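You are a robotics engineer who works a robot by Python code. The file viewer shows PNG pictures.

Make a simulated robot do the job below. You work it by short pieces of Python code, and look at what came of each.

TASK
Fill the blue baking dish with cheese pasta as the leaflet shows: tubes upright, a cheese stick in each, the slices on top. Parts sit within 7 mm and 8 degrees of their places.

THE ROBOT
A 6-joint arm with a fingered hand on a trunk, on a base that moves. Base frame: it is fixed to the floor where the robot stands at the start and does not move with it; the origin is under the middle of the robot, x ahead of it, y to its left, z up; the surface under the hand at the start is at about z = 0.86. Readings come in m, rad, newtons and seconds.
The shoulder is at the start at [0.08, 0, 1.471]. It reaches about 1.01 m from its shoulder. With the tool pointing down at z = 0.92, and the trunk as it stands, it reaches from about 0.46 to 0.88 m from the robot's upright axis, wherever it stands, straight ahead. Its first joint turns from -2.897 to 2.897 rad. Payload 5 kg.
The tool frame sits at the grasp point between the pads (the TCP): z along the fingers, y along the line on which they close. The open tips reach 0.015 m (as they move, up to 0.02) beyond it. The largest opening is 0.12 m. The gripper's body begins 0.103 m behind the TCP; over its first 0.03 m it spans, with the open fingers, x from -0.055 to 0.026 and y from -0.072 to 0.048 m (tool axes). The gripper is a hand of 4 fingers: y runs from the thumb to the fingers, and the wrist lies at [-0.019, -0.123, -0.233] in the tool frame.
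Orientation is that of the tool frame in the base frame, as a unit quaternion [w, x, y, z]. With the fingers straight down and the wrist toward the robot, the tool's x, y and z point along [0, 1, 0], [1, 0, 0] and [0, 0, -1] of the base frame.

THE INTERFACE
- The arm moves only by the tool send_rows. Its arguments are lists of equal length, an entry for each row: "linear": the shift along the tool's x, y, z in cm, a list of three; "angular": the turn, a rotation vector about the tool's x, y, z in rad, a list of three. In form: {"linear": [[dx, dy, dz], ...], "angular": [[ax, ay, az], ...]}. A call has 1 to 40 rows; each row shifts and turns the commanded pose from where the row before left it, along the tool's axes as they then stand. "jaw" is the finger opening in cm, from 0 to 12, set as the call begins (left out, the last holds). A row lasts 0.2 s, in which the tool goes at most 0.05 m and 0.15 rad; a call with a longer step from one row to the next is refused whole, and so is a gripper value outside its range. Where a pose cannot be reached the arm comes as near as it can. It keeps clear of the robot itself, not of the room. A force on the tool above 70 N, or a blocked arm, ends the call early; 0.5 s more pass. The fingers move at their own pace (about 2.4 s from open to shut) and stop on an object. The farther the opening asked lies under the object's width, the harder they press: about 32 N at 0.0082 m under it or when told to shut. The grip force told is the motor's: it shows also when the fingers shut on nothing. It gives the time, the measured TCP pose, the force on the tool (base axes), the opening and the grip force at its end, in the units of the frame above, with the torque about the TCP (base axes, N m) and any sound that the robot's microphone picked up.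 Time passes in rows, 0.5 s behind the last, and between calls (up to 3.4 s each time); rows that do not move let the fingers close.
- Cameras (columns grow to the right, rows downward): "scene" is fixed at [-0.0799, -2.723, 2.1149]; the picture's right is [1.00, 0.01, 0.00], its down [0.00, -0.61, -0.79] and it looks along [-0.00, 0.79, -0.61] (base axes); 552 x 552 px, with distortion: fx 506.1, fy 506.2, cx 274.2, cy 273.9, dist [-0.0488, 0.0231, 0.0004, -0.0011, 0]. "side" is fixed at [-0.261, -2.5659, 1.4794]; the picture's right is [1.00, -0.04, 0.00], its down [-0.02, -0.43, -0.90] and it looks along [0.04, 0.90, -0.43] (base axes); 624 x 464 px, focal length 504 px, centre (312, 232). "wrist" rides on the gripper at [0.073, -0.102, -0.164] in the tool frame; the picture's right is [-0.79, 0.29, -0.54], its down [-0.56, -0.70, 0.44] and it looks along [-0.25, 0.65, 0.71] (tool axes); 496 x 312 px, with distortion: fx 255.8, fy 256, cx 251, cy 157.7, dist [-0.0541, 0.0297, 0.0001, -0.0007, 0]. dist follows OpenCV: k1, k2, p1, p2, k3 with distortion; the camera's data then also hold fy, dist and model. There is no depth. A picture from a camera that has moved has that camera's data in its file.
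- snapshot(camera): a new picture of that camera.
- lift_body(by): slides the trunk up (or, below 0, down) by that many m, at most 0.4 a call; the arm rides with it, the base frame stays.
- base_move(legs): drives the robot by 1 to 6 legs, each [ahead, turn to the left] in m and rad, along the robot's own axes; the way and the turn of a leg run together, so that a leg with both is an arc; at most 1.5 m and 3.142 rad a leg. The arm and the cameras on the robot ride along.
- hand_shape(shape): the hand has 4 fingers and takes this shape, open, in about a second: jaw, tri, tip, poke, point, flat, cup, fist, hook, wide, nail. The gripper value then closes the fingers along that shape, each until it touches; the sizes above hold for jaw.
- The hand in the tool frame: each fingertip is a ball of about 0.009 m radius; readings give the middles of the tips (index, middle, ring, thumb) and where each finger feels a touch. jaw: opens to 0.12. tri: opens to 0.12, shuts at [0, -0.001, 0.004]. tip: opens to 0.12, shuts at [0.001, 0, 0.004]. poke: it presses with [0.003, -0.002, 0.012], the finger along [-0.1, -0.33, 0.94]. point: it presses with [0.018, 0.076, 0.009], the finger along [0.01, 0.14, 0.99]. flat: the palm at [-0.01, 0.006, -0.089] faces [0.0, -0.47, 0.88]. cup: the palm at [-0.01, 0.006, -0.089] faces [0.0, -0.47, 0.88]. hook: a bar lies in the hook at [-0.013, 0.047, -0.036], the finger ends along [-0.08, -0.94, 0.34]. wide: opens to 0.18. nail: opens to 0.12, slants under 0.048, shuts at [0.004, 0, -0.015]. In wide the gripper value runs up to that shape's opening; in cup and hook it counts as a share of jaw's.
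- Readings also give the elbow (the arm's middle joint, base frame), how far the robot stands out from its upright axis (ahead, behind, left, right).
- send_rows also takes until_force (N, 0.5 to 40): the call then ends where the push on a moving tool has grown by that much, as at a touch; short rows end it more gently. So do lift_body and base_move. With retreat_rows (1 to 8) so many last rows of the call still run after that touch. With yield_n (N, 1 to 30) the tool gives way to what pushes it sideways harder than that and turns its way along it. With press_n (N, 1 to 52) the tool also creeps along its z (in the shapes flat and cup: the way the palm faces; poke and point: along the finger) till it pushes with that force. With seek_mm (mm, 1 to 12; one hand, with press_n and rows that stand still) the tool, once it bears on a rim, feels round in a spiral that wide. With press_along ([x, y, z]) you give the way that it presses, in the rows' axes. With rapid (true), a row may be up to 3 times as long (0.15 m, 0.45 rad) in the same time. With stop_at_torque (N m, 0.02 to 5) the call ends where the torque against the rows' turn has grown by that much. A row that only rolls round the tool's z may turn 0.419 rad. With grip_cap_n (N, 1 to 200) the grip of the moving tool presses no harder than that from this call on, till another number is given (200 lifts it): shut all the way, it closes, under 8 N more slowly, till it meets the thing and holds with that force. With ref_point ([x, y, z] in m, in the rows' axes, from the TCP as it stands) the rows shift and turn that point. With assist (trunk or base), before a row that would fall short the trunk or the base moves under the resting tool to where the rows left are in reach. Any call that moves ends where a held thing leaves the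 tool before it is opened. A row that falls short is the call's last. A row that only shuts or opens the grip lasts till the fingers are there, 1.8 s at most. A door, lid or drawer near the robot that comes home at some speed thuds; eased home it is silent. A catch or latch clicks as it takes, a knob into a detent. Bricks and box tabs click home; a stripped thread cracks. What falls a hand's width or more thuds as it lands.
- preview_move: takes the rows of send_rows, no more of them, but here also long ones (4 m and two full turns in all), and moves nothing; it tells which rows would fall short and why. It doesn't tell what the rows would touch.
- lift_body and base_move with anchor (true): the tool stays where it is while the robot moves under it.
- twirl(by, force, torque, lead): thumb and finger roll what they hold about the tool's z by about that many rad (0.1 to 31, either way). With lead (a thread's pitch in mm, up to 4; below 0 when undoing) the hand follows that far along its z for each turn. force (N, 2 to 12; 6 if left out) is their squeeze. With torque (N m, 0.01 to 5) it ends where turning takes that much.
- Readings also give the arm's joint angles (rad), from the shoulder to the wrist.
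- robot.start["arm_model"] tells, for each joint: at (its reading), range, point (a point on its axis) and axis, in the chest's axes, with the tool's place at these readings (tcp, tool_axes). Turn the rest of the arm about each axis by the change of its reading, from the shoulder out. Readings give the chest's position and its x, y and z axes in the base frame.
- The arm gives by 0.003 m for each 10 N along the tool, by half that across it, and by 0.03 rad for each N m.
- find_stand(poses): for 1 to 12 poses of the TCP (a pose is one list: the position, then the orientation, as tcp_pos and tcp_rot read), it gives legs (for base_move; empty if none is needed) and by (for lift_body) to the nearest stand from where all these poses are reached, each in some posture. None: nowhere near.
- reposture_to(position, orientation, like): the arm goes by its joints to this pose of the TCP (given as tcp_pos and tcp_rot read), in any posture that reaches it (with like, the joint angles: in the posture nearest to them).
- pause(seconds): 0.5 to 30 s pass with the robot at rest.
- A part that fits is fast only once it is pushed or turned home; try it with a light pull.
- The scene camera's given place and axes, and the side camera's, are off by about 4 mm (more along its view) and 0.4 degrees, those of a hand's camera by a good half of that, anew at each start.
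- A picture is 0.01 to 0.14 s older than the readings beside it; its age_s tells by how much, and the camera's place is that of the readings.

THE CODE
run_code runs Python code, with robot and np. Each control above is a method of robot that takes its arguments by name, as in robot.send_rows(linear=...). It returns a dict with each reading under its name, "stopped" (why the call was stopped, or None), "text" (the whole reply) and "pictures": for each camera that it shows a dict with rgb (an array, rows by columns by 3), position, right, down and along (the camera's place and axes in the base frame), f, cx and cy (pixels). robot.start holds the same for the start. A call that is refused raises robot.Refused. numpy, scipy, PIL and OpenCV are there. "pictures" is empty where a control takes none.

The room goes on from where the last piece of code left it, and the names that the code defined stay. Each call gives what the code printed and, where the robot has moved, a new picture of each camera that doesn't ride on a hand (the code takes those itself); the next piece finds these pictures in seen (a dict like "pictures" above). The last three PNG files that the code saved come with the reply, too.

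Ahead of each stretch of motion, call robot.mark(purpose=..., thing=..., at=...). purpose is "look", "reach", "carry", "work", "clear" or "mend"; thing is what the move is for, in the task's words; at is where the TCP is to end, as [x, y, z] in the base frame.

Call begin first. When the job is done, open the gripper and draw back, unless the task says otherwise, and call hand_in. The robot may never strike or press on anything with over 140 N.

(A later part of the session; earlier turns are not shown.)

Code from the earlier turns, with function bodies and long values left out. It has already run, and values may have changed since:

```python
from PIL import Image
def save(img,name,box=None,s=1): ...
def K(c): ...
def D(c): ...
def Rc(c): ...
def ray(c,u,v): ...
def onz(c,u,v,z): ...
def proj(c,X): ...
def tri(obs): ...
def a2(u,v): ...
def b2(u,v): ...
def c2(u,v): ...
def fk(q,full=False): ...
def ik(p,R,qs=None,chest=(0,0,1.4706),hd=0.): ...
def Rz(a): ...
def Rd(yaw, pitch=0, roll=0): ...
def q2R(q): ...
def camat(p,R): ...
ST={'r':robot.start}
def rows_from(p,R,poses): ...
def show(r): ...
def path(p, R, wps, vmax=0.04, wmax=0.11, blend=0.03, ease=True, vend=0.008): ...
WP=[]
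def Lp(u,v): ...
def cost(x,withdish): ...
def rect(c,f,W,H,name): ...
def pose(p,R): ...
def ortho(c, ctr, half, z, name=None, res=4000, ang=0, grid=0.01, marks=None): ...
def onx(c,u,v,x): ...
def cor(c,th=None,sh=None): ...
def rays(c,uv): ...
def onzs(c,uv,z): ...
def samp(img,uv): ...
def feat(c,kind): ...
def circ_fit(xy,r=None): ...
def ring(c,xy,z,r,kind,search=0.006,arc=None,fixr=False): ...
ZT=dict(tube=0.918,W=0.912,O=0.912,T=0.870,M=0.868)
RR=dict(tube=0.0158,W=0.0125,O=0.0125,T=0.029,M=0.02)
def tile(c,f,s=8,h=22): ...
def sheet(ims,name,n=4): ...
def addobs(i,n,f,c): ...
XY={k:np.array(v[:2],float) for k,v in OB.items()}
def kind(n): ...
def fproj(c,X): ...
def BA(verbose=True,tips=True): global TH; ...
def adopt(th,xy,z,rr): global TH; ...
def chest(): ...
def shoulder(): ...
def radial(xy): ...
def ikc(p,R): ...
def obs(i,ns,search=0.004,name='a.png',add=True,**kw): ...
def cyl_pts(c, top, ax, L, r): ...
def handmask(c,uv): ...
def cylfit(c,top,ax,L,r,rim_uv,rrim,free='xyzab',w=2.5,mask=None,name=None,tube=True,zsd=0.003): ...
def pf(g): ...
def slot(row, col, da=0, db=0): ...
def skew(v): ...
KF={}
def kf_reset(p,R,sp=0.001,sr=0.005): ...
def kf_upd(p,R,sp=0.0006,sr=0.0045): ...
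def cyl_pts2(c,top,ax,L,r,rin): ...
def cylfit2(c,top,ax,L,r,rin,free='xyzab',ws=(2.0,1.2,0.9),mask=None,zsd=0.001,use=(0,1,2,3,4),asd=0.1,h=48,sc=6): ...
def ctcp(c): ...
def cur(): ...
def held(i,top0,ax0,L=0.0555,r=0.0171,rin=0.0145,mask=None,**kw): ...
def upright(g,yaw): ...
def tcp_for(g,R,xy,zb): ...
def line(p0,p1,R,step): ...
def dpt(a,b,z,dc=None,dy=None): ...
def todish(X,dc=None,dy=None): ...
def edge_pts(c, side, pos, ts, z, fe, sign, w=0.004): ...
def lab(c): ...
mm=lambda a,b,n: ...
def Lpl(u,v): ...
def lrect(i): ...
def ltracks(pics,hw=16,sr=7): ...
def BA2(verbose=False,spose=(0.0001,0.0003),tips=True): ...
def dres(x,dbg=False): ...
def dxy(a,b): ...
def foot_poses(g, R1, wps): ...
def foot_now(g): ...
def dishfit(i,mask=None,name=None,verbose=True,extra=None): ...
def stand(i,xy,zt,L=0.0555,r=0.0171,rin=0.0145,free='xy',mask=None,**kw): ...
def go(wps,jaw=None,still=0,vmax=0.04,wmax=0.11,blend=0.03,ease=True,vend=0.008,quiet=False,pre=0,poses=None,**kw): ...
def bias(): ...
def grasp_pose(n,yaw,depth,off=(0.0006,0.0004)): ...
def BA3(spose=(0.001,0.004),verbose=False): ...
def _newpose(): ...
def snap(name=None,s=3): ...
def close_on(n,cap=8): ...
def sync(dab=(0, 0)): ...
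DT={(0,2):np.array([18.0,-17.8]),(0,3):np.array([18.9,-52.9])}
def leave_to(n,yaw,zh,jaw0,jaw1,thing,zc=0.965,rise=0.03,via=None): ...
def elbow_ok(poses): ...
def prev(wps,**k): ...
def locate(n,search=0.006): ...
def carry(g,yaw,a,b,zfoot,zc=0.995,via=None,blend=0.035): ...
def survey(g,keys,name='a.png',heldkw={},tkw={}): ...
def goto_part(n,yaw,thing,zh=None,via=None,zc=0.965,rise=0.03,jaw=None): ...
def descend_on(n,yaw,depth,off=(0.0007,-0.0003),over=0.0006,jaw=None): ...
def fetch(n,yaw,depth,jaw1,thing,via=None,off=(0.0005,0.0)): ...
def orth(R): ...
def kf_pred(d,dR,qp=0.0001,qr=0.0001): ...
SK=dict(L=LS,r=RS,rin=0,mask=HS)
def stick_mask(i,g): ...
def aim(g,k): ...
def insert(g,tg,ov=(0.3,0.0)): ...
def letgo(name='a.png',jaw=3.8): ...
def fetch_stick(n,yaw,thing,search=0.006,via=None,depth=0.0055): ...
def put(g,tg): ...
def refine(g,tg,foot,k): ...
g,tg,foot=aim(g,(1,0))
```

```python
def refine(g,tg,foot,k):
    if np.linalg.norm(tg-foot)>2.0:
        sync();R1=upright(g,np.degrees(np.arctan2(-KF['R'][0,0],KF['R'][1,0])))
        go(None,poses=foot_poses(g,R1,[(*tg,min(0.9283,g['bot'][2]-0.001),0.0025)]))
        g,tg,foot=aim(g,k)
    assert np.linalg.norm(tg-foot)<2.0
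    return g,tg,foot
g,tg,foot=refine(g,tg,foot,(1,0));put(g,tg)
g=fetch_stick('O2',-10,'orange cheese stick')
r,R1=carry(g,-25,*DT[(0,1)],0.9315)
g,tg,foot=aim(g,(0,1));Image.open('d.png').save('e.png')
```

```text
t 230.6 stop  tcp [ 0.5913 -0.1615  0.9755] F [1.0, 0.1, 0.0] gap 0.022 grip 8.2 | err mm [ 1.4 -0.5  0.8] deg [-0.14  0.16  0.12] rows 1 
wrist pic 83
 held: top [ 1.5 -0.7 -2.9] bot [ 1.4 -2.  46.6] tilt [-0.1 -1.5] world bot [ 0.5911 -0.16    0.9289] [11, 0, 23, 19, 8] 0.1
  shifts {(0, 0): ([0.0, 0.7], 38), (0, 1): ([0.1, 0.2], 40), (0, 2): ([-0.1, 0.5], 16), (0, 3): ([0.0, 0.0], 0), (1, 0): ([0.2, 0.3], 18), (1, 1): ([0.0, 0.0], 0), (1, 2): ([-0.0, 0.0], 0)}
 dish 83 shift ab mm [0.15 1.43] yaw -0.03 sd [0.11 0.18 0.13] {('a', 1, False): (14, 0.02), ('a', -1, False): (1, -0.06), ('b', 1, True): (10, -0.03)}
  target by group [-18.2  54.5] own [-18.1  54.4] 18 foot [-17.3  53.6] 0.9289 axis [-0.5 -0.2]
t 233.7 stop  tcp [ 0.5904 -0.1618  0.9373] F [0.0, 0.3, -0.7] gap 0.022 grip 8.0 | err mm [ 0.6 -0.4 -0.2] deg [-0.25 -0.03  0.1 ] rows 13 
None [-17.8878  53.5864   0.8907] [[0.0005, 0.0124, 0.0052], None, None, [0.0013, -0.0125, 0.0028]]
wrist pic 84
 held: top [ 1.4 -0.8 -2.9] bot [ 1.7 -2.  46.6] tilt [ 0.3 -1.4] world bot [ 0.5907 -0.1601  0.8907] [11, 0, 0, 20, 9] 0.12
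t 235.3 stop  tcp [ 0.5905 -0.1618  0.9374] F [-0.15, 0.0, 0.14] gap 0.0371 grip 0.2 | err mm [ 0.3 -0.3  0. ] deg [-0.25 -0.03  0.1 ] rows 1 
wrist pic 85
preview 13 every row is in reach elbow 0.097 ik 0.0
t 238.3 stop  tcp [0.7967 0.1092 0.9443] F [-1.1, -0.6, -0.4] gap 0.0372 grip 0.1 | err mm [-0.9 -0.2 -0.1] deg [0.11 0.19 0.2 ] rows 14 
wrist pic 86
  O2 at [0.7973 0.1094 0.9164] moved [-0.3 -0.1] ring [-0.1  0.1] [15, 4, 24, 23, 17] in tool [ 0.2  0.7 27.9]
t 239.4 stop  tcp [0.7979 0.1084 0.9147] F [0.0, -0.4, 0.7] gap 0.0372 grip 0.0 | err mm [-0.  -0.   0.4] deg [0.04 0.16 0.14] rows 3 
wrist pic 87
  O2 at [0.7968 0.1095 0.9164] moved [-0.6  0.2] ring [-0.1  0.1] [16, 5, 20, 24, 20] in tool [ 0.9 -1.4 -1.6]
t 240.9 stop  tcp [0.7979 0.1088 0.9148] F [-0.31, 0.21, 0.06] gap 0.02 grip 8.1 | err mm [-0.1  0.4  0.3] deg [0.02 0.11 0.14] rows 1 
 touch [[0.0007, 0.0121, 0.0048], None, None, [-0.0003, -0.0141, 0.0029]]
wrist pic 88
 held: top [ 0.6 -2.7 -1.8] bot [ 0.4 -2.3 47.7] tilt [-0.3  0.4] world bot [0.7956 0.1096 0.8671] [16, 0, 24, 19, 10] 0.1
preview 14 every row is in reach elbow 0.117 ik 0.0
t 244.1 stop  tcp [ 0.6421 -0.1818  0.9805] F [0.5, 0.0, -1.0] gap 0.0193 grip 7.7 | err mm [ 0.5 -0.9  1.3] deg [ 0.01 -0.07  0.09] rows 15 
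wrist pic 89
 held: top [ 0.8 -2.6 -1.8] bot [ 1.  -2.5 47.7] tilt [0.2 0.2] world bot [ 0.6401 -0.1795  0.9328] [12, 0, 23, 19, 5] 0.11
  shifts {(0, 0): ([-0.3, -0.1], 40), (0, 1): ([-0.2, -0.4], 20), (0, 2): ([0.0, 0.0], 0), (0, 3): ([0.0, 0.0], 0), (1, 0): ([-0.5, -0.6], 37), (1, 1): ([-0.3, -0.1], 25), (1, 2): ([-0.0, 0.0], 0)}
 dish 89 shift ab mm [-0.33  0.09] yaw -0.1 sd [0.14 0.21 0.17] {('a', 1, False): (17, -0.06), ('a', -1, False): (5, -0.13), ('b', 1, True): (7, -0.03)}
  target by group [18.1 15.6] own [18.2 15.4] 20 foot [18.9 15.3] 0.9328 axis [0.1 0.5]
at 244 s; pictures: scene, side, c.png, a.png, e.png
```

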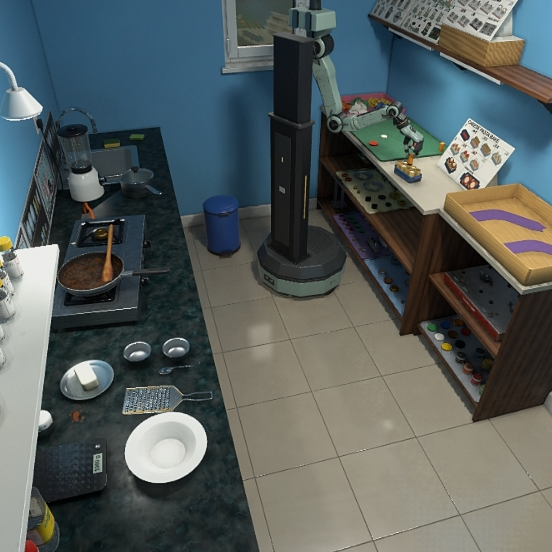

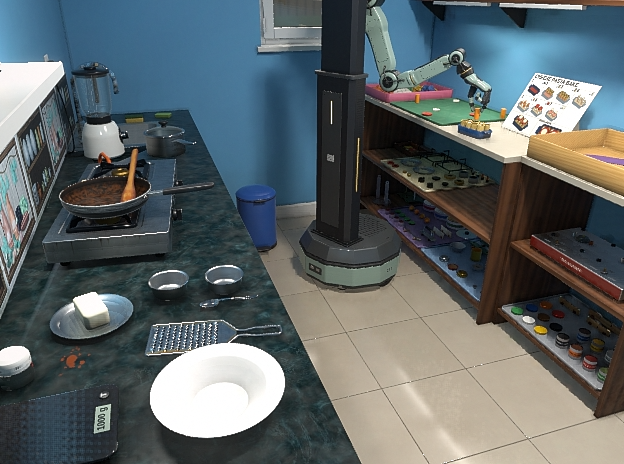

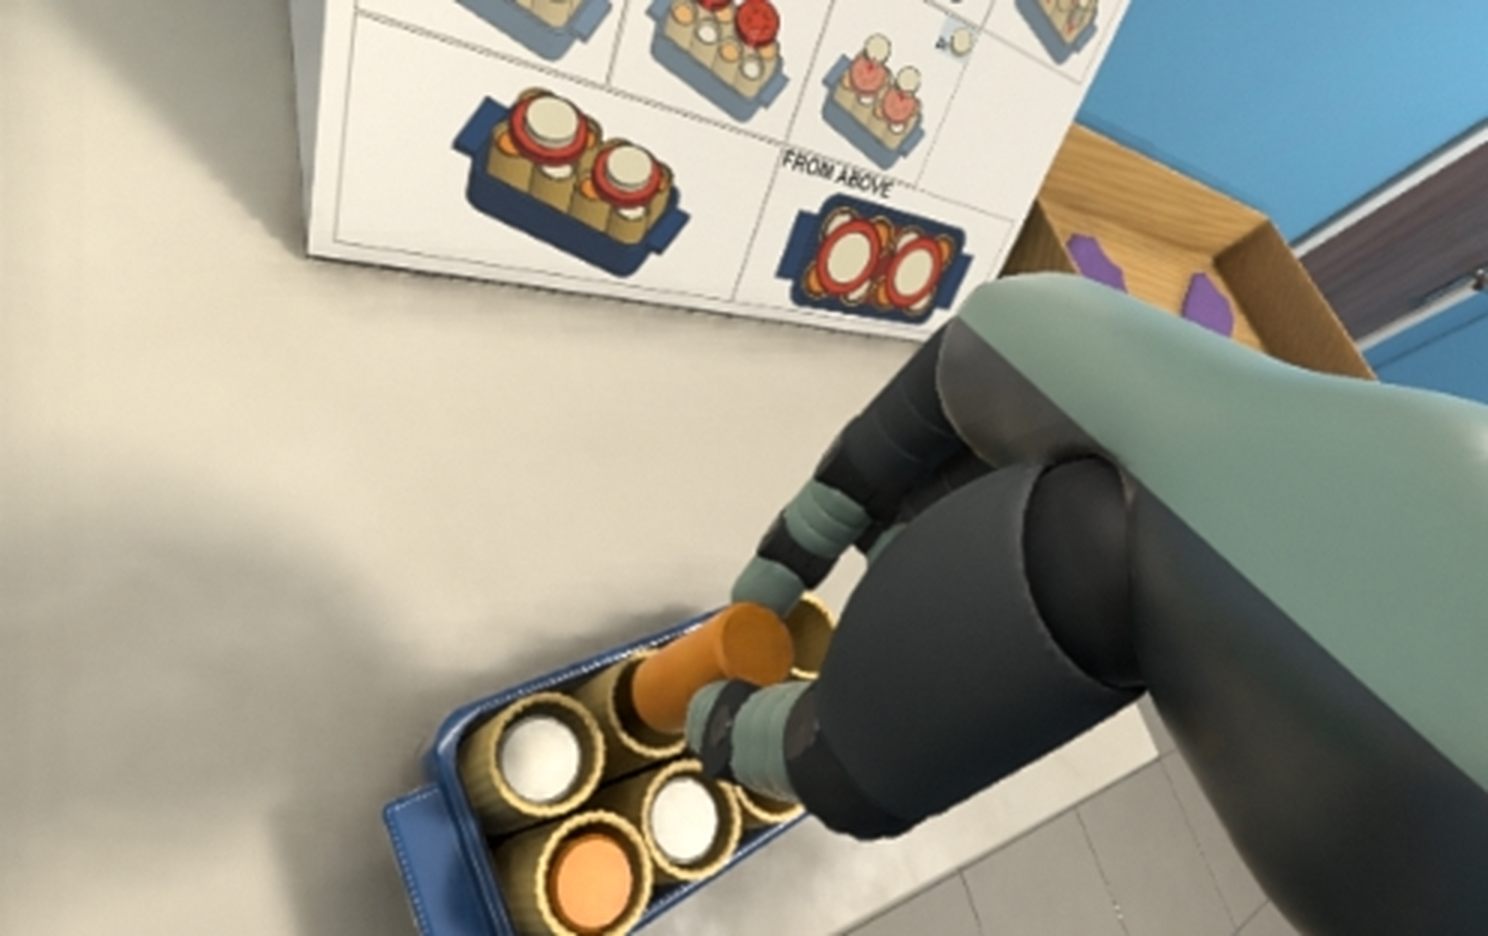

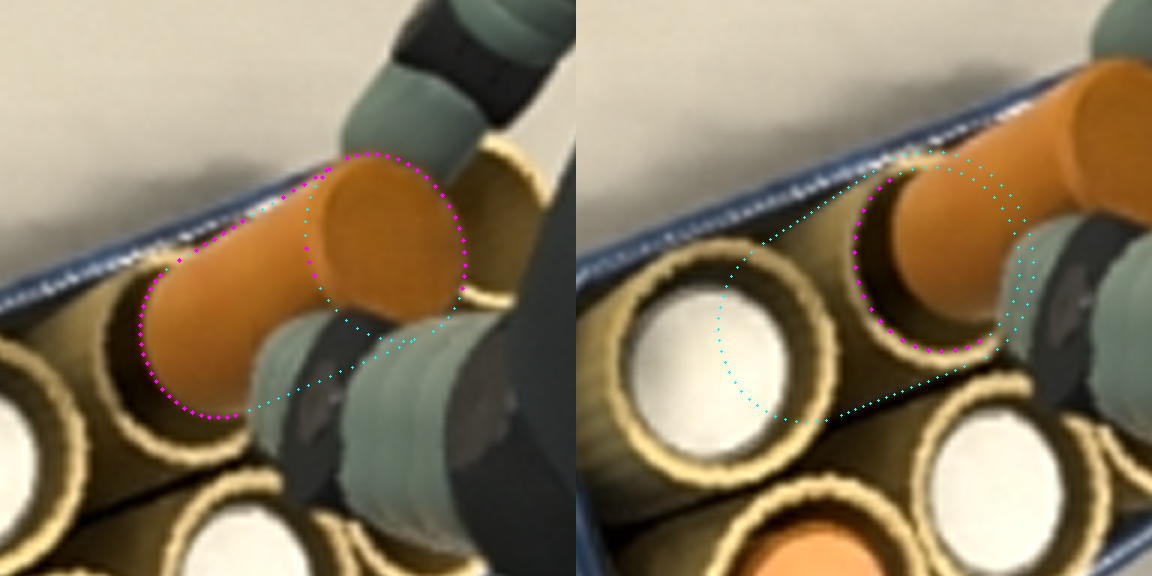

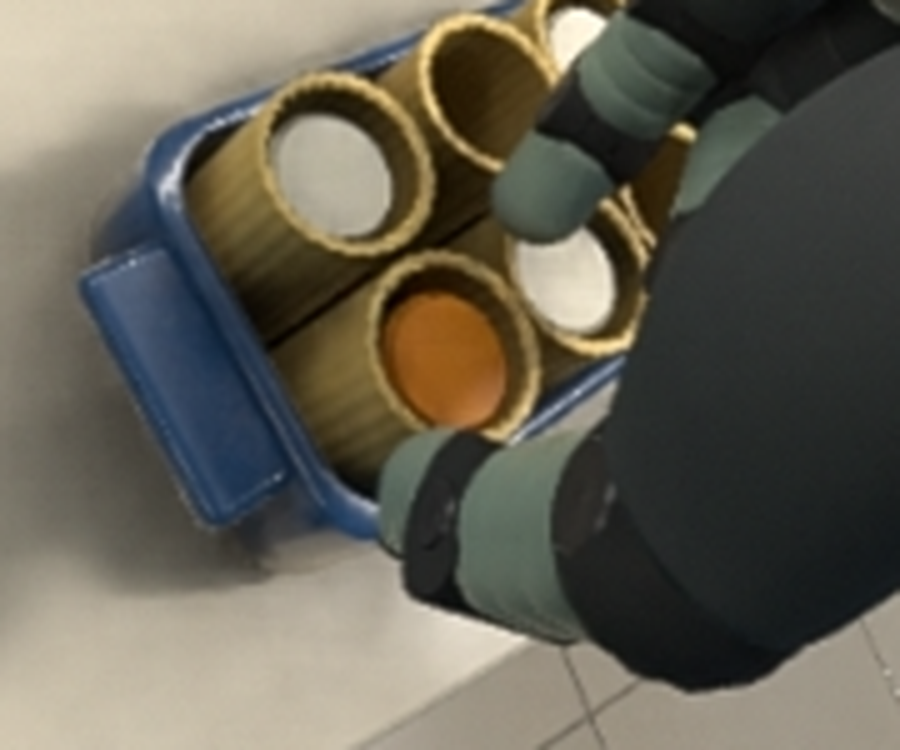

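```python
g,tg,foot=refine(g,tg,foot,(0,1));put(g,tg)
g=fetch_stick('O1',-5,'orange cheese stick',via=[((0.765,0.045,0.96),Rd(-13))])
r,R1=carry(g,-25,*DT[(1,2)],0.9315,via=[((0.765,0.04,0.995),Rd(-13))])
g,tg,foot=aim(g,(1,2));Image.open('d.png').save('e.png')
```

```text
t 247.2 stop  tcp [ 0.6427 -0.1802  0.9364] F [-0.7, 0.0, -0.1] gap 0.0193 grip 7.9 | err mm [ 1.3  1.3 -1.1] deg [-0.08 -0.07  0.09] rows 14 
None [19.9554 16.0882  0.8887] [[0.0012, 0.0111, 0.0047], None, None, [0.0006, -0.0143, 0.0022]]
wrist pic 90
 held: top [ 0.9 -2.6 -1.8] bot [ 1.1 -2.6 47.7] tilt [0.3 0.1] world bot [ 0.6407 -0.1782  0.8887] [10, 0, 0, 19, 8] 0.11
t 248.8 stop  tcp [ 0.6426 -0.1801  0.9366] F [0.11, -0.08, 0.03] gap 0.0365 grip 0.0 | err mm [ 0.5  0.7 -0.3] deg [-0.08 -0.07  0.08] rows 1 
wrist pic 91
preview 15 every row is in reach elbow 0.115 ik 0.0
t 252.5 stop  tcp [0.9022 0.1315 0.9447] F [0.2, -0.4, 0.8] gap 0.0365 grip 0.0 | err mm [-0.8 -0.7  0.4] deg [-0.36  0.11 -0.11] rows 16 
wrist pic 92
  O1 at [0.9018 0.1317 0.9164] moved [-1.2 -0.5] ring [-0.2  0.1] [15, 4, 24, 23, 15] in tool [ 0.4 -0.4 28.4]
t 253.6 stop  tcp [0.9033 0.1325 0.9156] F [-0.2, 0.8, -0.6] gap 0.0365 grip 0.1 | err mm [0.7 1.7 1.2] deg [-0.39  0.06 -0.23] rows 4 
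wrist pic 93
  O1 at [0.9029 0.1319 0.9164] moved [1.1 0.2] ring [-0.   0.1] [16, 6, 19, 24, 18] in tool [-0.6 -0.3 -0.8]
t 255.1 stop  tcp [0.9031 0.1326 0.9155] F [0.02, -0.2, 0.01] gap 0.016 grip 8.3 | err mm [0.1 0.8 0.5] deg [-0.38  0.04 -0.22] rows 1 
 touch [[0.0007, 0.0102, 0.0055], None, None, [-0.0006, -0.0152, 0.0035]]
wrist pic 94
 held: top [-0.7 -2.9 -0.9] bot [-0.1 -2.4 48.6] tilt [0.7 0.6] world bot [0.9006 0.1324 0.8669] [15, 0, 24, 18, 9] 0.1
Traceback (most recent call last):
  File "code70", line 3, in <module>
    g=fetch_stick('O1',-5,'orange cheese stick',via=[((0.765,0.045,0.96),Rd(-13))])
  File "code63", line 10, in fetch_stick
    assert abs(g['ta'][0])<0.08 and abs(g['ta'][1])<0.08 and ST['r']['finger_gap']>0.016
           ^^^^^^^^^^^^^^^^^^^^^^^^^^^^^^^^^^^^^^^^^^^^^^^^^^^^^^^^^^^^^^^^^^^^^^^^^^^^^
AssertionError
at 255 s; pictures: scene, side, d.png, b.png
```

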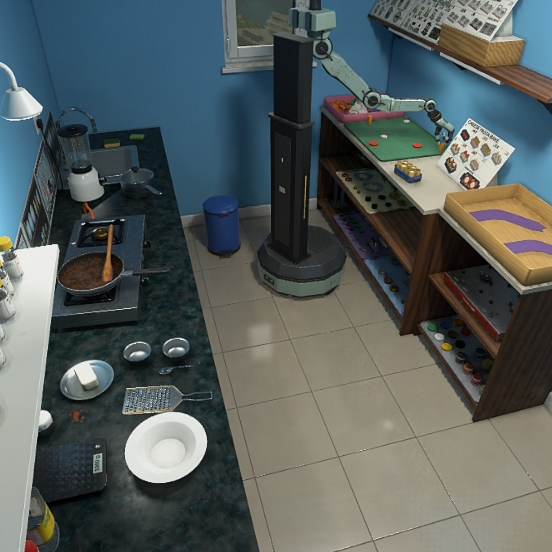

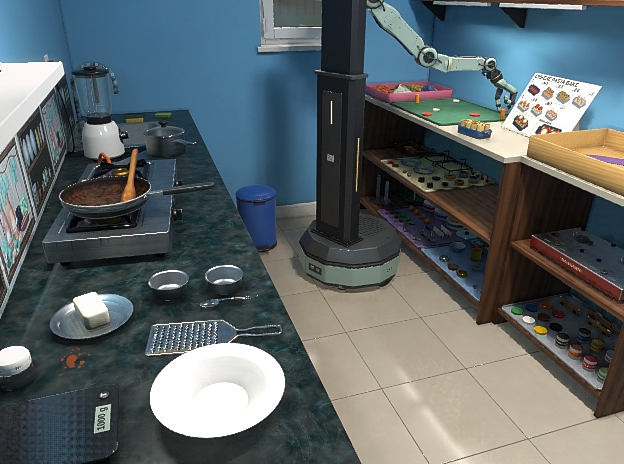

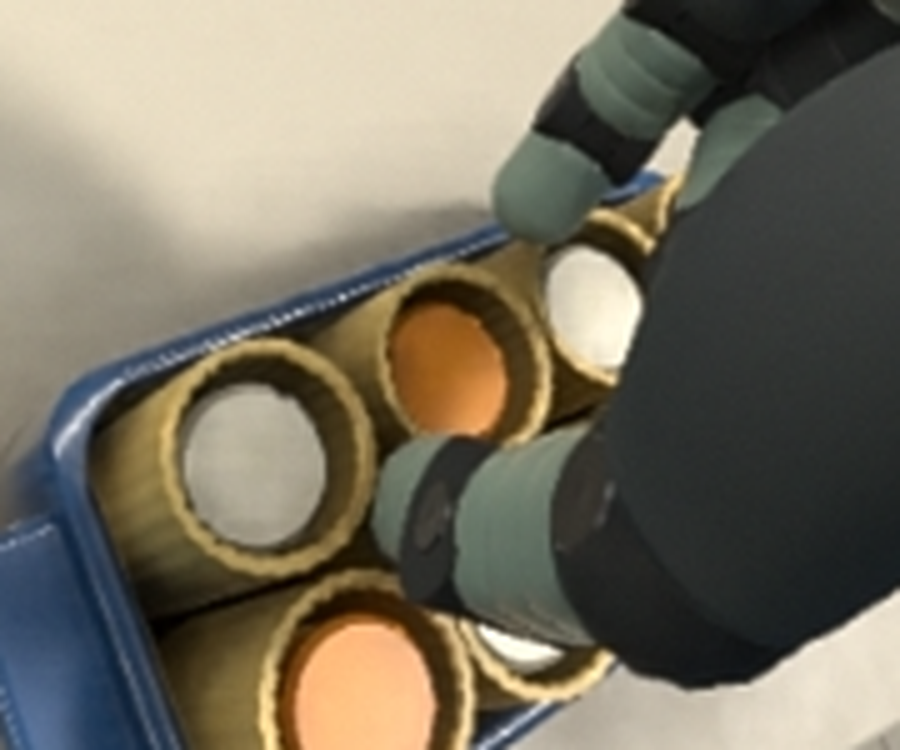

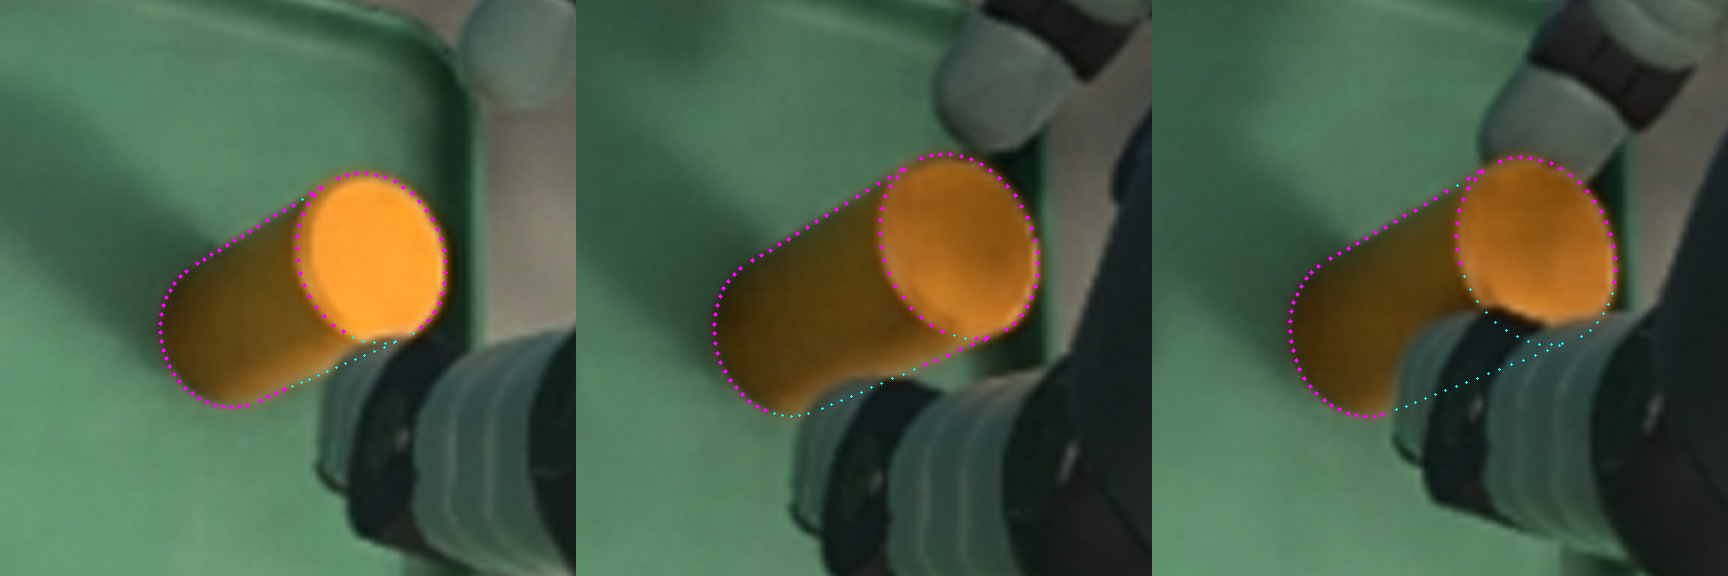

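```python
print(cur(), ST.keys(), DT, XY)
```

```text
(array([0.9031, 0.1326, 0.9155]), array([[ 0.091 ,  0.9959, -0.0006],
       [ 0.9958, -0.091 , -0.0068],
       [-0.0068, -0.    , -1.    ]])) dict_keys(['r', 'pose', 'pose_t', 'thing']) {(0, 2): array([ 18.8906, -18.2559]), (0, 3): array([ 18.3839, -52.9281]), (0, 1): array([18.4004, 15.7884]), (0, 0): array([17.889, 53.906]), (1, 0): array([-18.2489,  54.0267]), (1, 1): array([-17.8231,  19.6585]), (1, 2): array([-17.2882, -15.1583]), (1, 3): array([-17.8912, -54.3452])} {'A': array([0.743 , 0.5491]), 'B': array([0.7194, 0.4799]), 'C': array([0.6523, 0.478 ]), 'D': array([0.5804, 0.4375]), 'E': array([0.5294, 0.5   ]), 'F': array([0.7704, 0.3291]), 'G': array([0.5907, 0.2723]), 'H': array([0.4439, 0.3309]), 'W1': array([0.8356, 0.4047]), 'W2': array([0.8372, 0.1566]), 'W3': array([0.5669, 0.0319]), 'W4': array([0.4874, 0.1493]), 'O1': array([0.9029, 0.1319]), 'O2': array([0.7968, 0.1095]), 'O3': array([0.7261, 0.1039]), 'O4': array([0.5352, 0.5723]), 'T1': array([0.7725, 0.2032]), 'T2': array([0.5103, 0.2285]), 'M1': array([0.7954, 0.6099]), 'M2': array([0.5933, 0.3393]), 'dish': array([ 0.63, -0.21]), 't02': array([ 0.6525, -0.2108])}
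at 255 s; pictures: none, as the robot has not moved
```

```python
g=held(94,[-0.0007,-0.0029,-0.0009],[0.01,0.01,1],**SK)
r,R1=carry(g,-25,*DT[(1,2)],0.9315,via=[((0.765,0.04,0.995),Rd(-13))])
g,tg,foot=aim(g,(1,2))
```

```text
held: top [-0.6 -3.  -1.1] bot [-0.1 -2.5 48.4] tilt [0.6 0.7] world bot [0.9006 0.1325 0.8671] [15, 0, 24, 18, 10] 0.11
preview 18 every row is in reach elbow 0.107 ik 0.0
t 259.2 stop  tcp [ 0.6236 -0.2226  0.9789] F [-0.1, 0.3, -0.2] gap 0.0161 grip 8.1 | err mm [ 0.5  0.5 -1. ] deg [-0.21  0.08  0.18] rows 19 
wrist pic 95
 held: top [ 0.2 -3.  -1.1] bot [ 1.6 -3.7 48.4] tilt [ 1.5 -0.8] world bot [ 0.6201 -0.2201  0.9305] [13, 0, 24, 18, 6] 0.12
  shifts {(0, 0): ([0.7, -0.3], 40), (0, 1): ([0.8, -0.2], 40), (0, 2): ([0.7, -1.1], 34), (0, 3): ([0.5, -0.7], 31), (1, 0): ([0.6, -0.5], 40), (1, 1): ([0.7, -0.2], 40), (1, 2): ([0.8, -0.3], 17), (1, 3): ([0.0, 0.0], 0)}
 dish 95 shift ab mm [ 0.7  -0.08] yaw 0.02 sd [0.1  0.18 0.11] {('a', 1, False): (14, 0.05), ('a', -1, False): (20, 0.05), ('b', 1, True): (10, 0.04)}
  target by group [-16.6 -15.6] own [-16.5 -15.4] 17 foot [-16.3 -13.1] 0.9305 axis [-1.   1.2]
at 259 s; pictures: scene, side, c.png, a.png
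```

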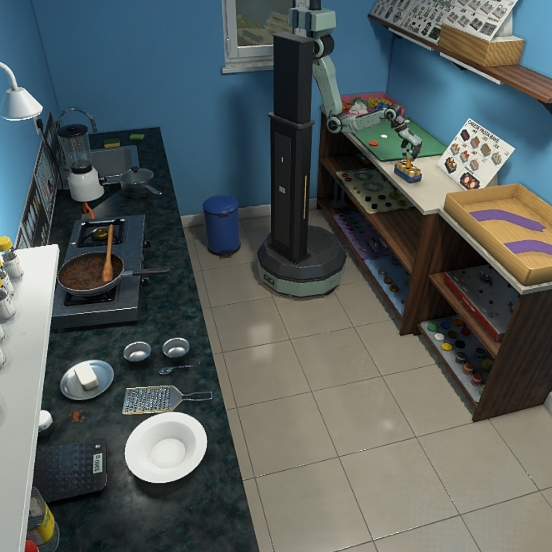

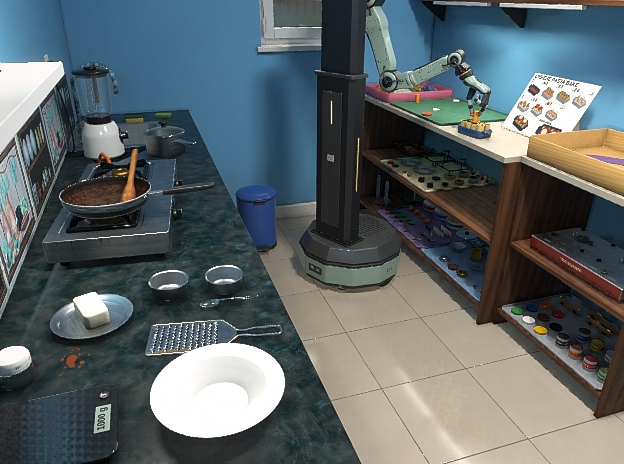

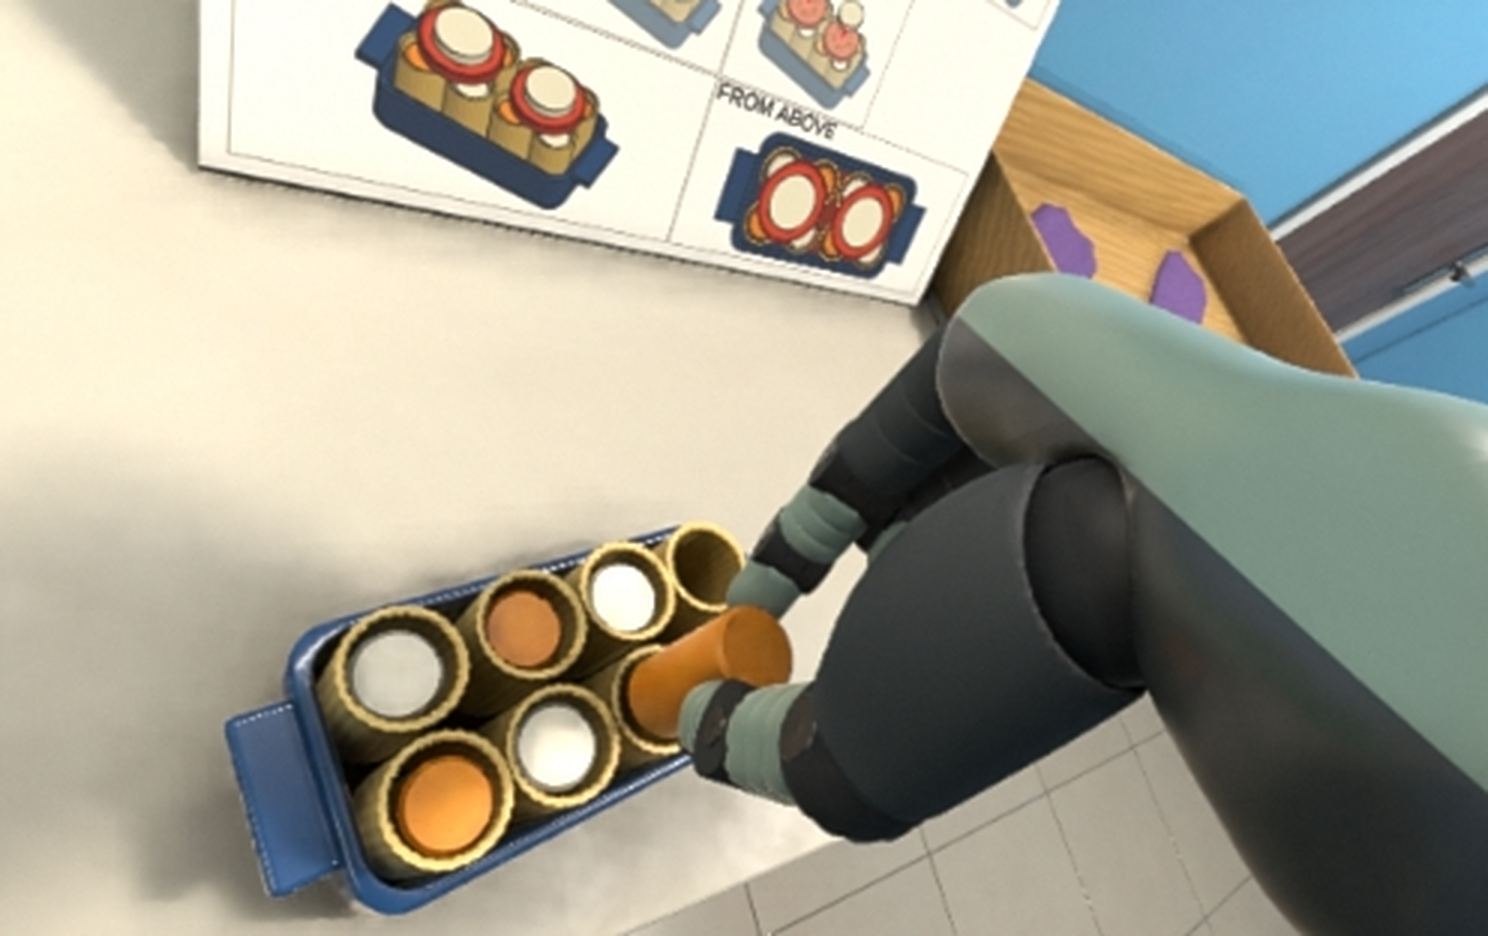

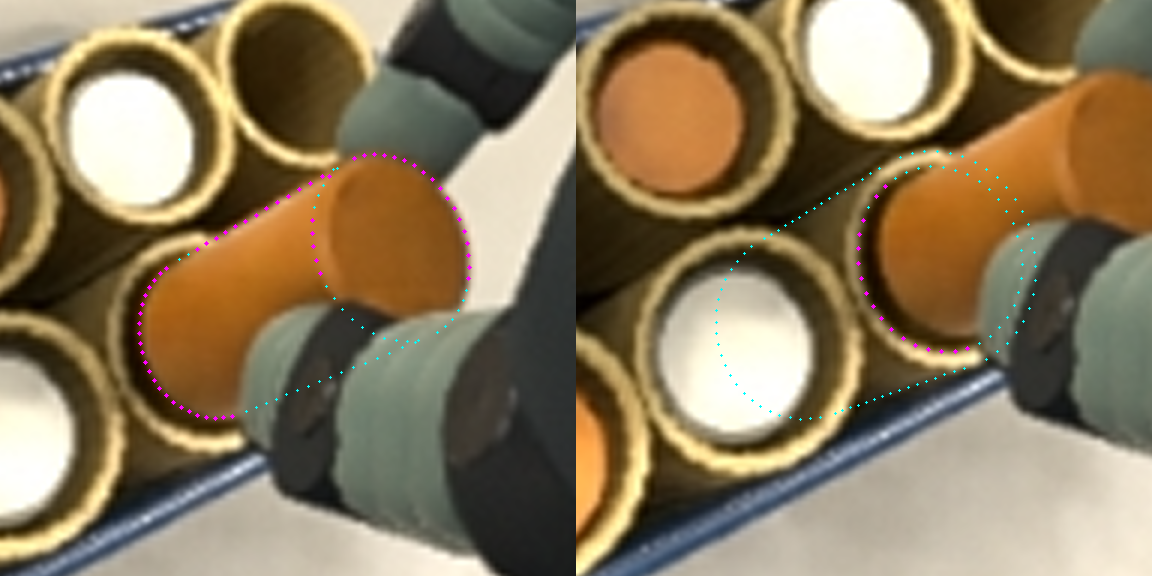

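```python
g,tg,foot=refine(g,tg,foot,(1,2)); put(g,tg)
```

```text
t 260.0 stop  tcp [ 0.6225 -0.2237  0.9767] F [0.1, 0.9, -0.4] gap 0.016 grip 8.3 | err mm [-1.   0.3 -0.1] deg [-0.15 -0.28  0.2 ] rows 2 
wrist pic 96
 held: top [-0.2 -3.7 -1. ] bot [ 0.8 -2.7 48.5] tilt [1.1 1.1] world bot [ 0.6206 -0.2234  0.9282] [13, 0, 24, 18, 6] 0.1
  shifts {(0, 0): ([-0.0, -0.1], 40), (0, 1): ([0.0, -0.3], 40), (0, 2): ([-0.0, -1.2], 34), (0, 3): ([-0.2, -0.7], 31), (1, 0): ([-0.2, -0.5], 40), (1, 1): ([-0.0, -0.3], 40), (1, 2): ([0.1, -0.4], 20), (1, 3): ([0.0, 0.0], 0)}
 dish 96 shift ab mm [ 0.01 -0.15] yaw 0.06 sd [0.1  0.18 0.1 ] {('a', 1, False): (13, 0.04), ('a', -1, False): (19, -0.01), ('b', 1, True): (10, 0.05)}
  target by group [-17.3 -15.6] own [-17.2 -15.6] 20 foot [-17.2 -16.3] 0.9282 axis [ 1.8 -1.3]
t 263.0 stop  tcp [ 0.6248 -0.2246  0.939 ] F [0.3, 0.4, -0.3] gap 0.016 grip 8.1 | err mm [ 1.1 -0.4  1.5] deg [-0.1   0.1   0.15] rows 13 
None [-16.5124 -16.4406   0.8906] [[-0.0003, 0.0098, 0.0061], None, None, [-0.001, -0.0144, 0.0047]]
wrist pic 97
 held: top [-0.7 -3.5 -1. ] bot [ 0.4 -2.7 48.5] tilt [1.2 0.9] world bot [ 0.6212 -0.2236  0.8906] [10, 0, 0, 17, 8] 0.17
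t 264.5 stop  tcp [ 0.6247 -0.2245  0.9391] F [0.06, -0.15, -0.26] gap 0.0375 grip 0.1 | err mm [ 0.4 -0.1  0.8] deg [-0.1   0.09  0.15] rows 1 
wrist pic 98
at 265 s; pictures: scene, side, c.png, a.png, d.png
```

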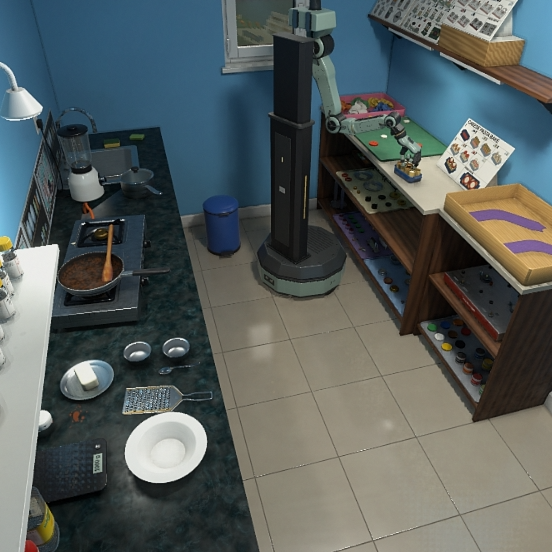

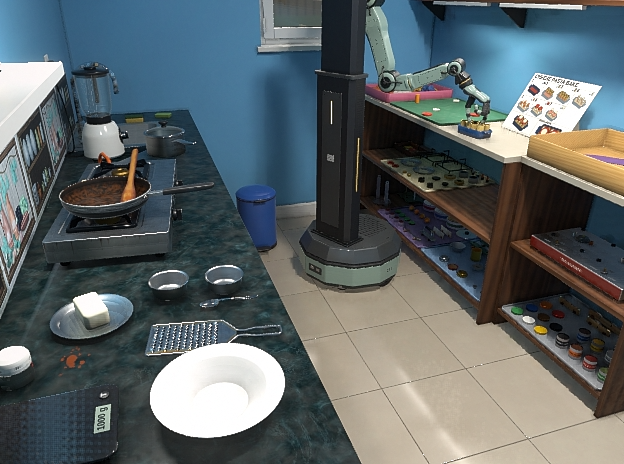

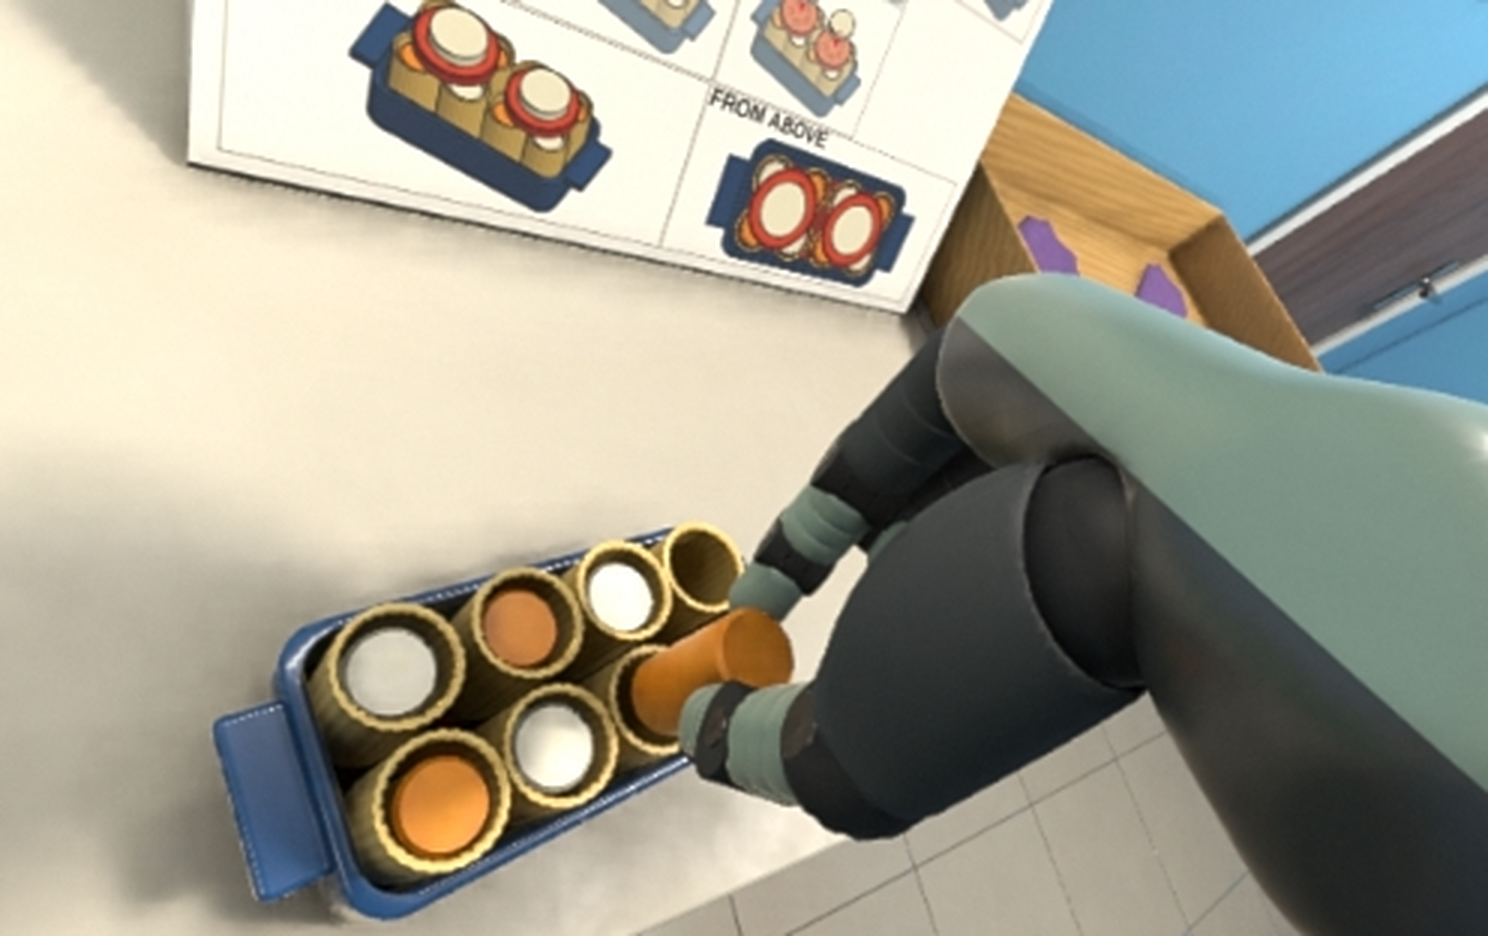

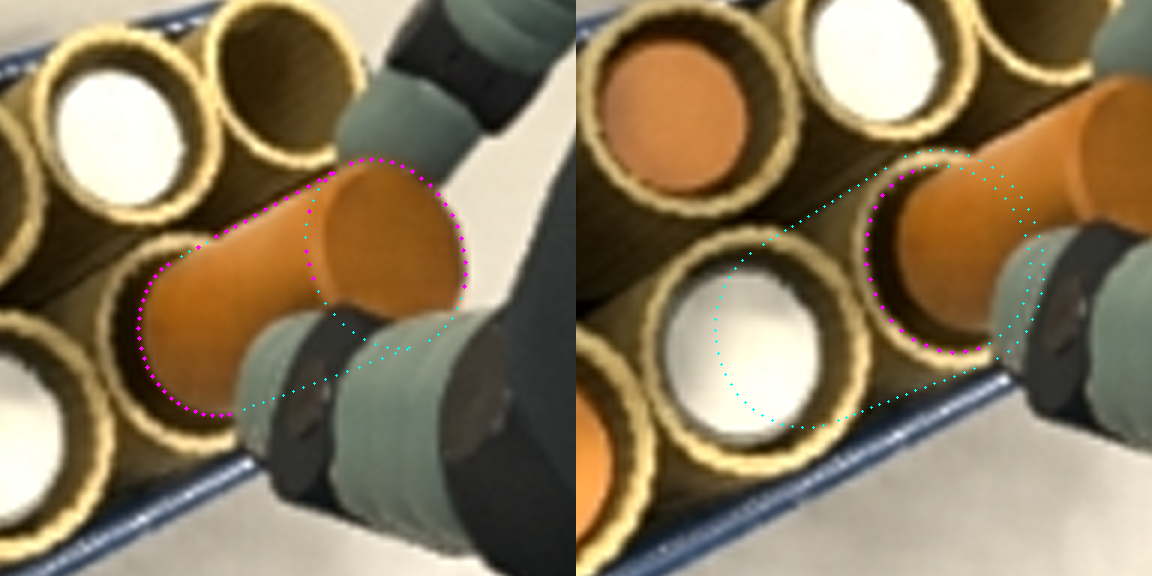

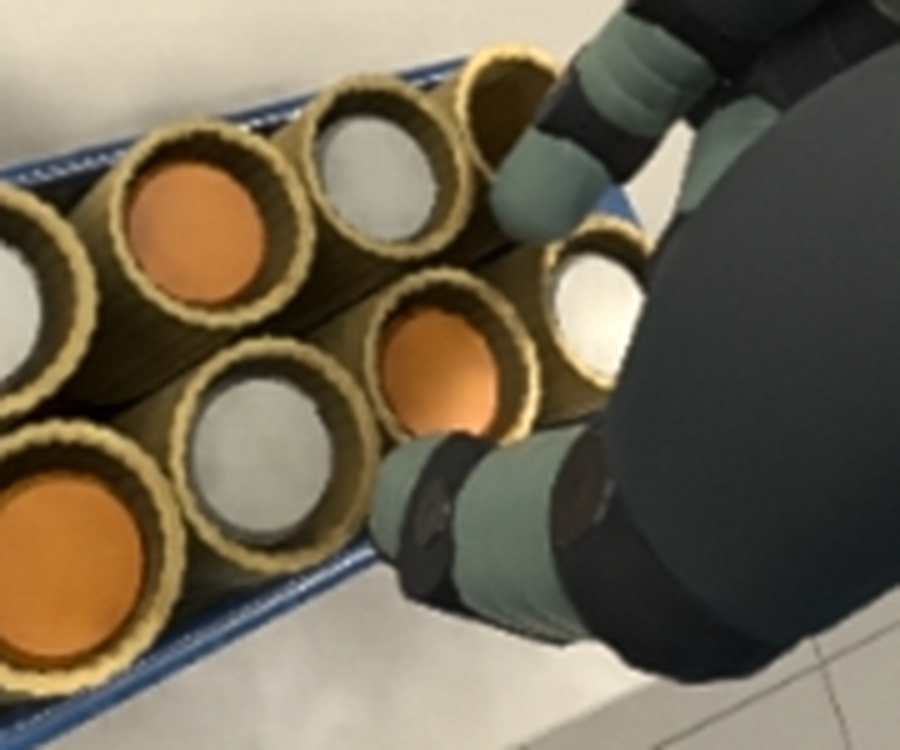

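```python
p,R=KF['p'].copy(),KF['R'].copy()
for via in [None,[((0.62,0.19,0.97),Rd(0))]]:
    tg_=np.r_[XY['O4'],ZT['O']+0.028]
    wps=[((p[0],p[1],0.96),R)]+(via or [])+[((tg_[0],tg_[1],0.96),Rd(25)),(tg_,Rd(25))]
    prev(wps,blend=0.02)
print(ZT,RR)
```

```text
preview 25 every row is in reach elbow 0.086 ik 0.0
preview 25 every row is in reach elbow 0.107 ik 0.0
{'tube': np.float64(0.9216429406847905), 'W': np.float64(0.9163553378304974), 'O': np.float64(0.9163553378304974), 'T': np.float64(0.8750764932551277), 'M': 0.8735, 'dtube': 0.9235} {'tube': 0.0159, 'W': 0.0125, 'O': 0.0125, 'T': 0.029, 'M': 0.02, 'dtube': 0.0159}
at 265 s; pictures: scene, side
```

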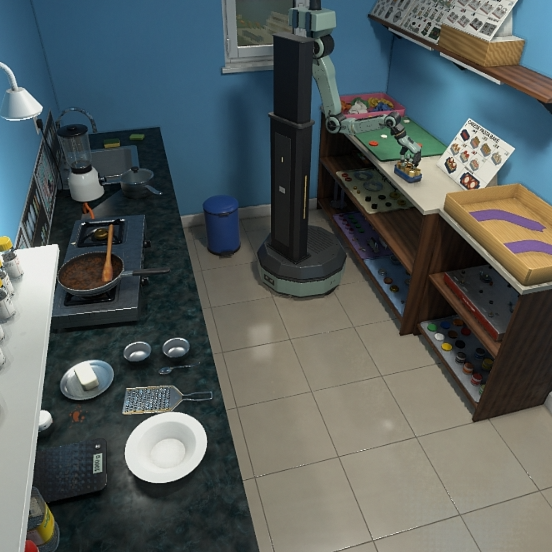

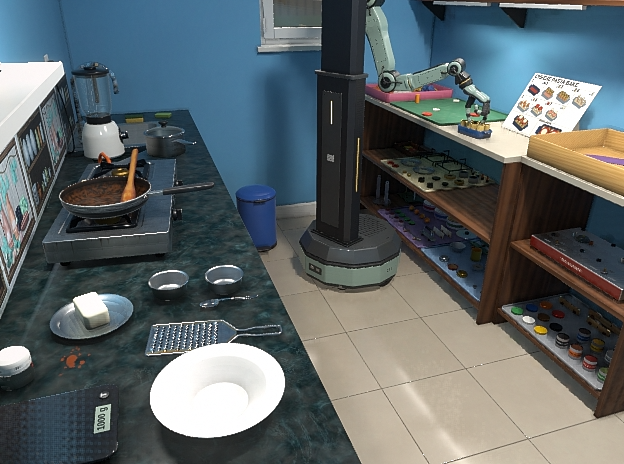

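```python
def fetch_stick(n,yaw,thing,search=0.006,via=None,depth=0.0055):
    goto_part(n,yaw,thing,via=via,rise=0.02,zc=0.96)
    g0=locate(n,search);assert np.linalg.norm(cur()[0][:2]-XY[n])<0.012 and sum(g0['n'])>45
    g1=descend_on(n,yaw,depth,off=(0.0008,-0.0008),over=0.0003);p,R=cur();e=R.T@(g1['top']-p)
    sheet([g0['im'],g1['im']],'b.png',2)
    assert np.abs(e[:2]-[0.0008,-0.0008]).max()<0.0022 and -0.005<e[2]<-0.0006,e
    zt=close_on(n);c=snap('c.png');g=held(len(WP)-1,[0.001,-0.0015,zt],[0,0,1],ws=(3,2,1.2,0.9),**SK)
    sheet([g0['im'],g1['im'],g['im']],'b.png',3)
    assert abs(g['ta'][0])<0.08 and abs(g['ta'][1])<0.08 and ST['r']['finger_gap']>0.012
    return g
g=fetch_stick('O4',25,'orange cheese stick')
```

```text
preview 25 every row is in reach elbow 0.086 ik 0.0
t 270.1 stop  tcp [0.5339 0.5746 0.9414] F [0.1, -0.6, 0.4] gap 0.0373 grip 0.0 | err mm [-1.3  2.3 -2.9] deg [-0.19 -0.12 -0.12] rows 26 
wrist pic 99
  O4 at [0.5349 0.5723 0.9164] moved [-0.4 -0.1] ring [ 0.9 -0.7] [16, 0, 23, 18, 8] in tool [-2.4 -0.2 25.1]
t 271.2 stop  tcp [0.5353 0.5715 0.9132] F [0.3, -0.3, 1.1] gap 0.0373 grip 0.1 | err mm [-0.6 -0.3 -1.1] deg [-0.16  0.   -0.02] rows 3 
wrist pic 100
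  O4 at [0.534  0.5728 0.9164] moved [-0.9  0.5] ring [ 0.5 -0.9] [16, 8, 18, 24, 14] in tool [ 1.7 -0.7 -3.1]
t 272.7 stop  tcp [0.5354 0.5717 0.9134] F [0.04, 0.01, -0.1] gap 0.019 grip 8.0 | err mm [-0.2  0.  -0.3] deg [-0.14 -0.03 -0.  ] rows 1 
 touch [[0.0021, 0.0123, 0.0044], None, None, [0.0003, -0.0119, 0.004]]
wrist pic 101
 held: top [ 1.7 -0.7 -2.8] bot [ 1.7 -1.1 46.7] tilt [-0.  -0.4] world bot [0.5337 0.5727 0.8667] [16, 0, 23, 19, 6] 0.15
at 273 s; pictures: scene, side, c.png, b.png
```

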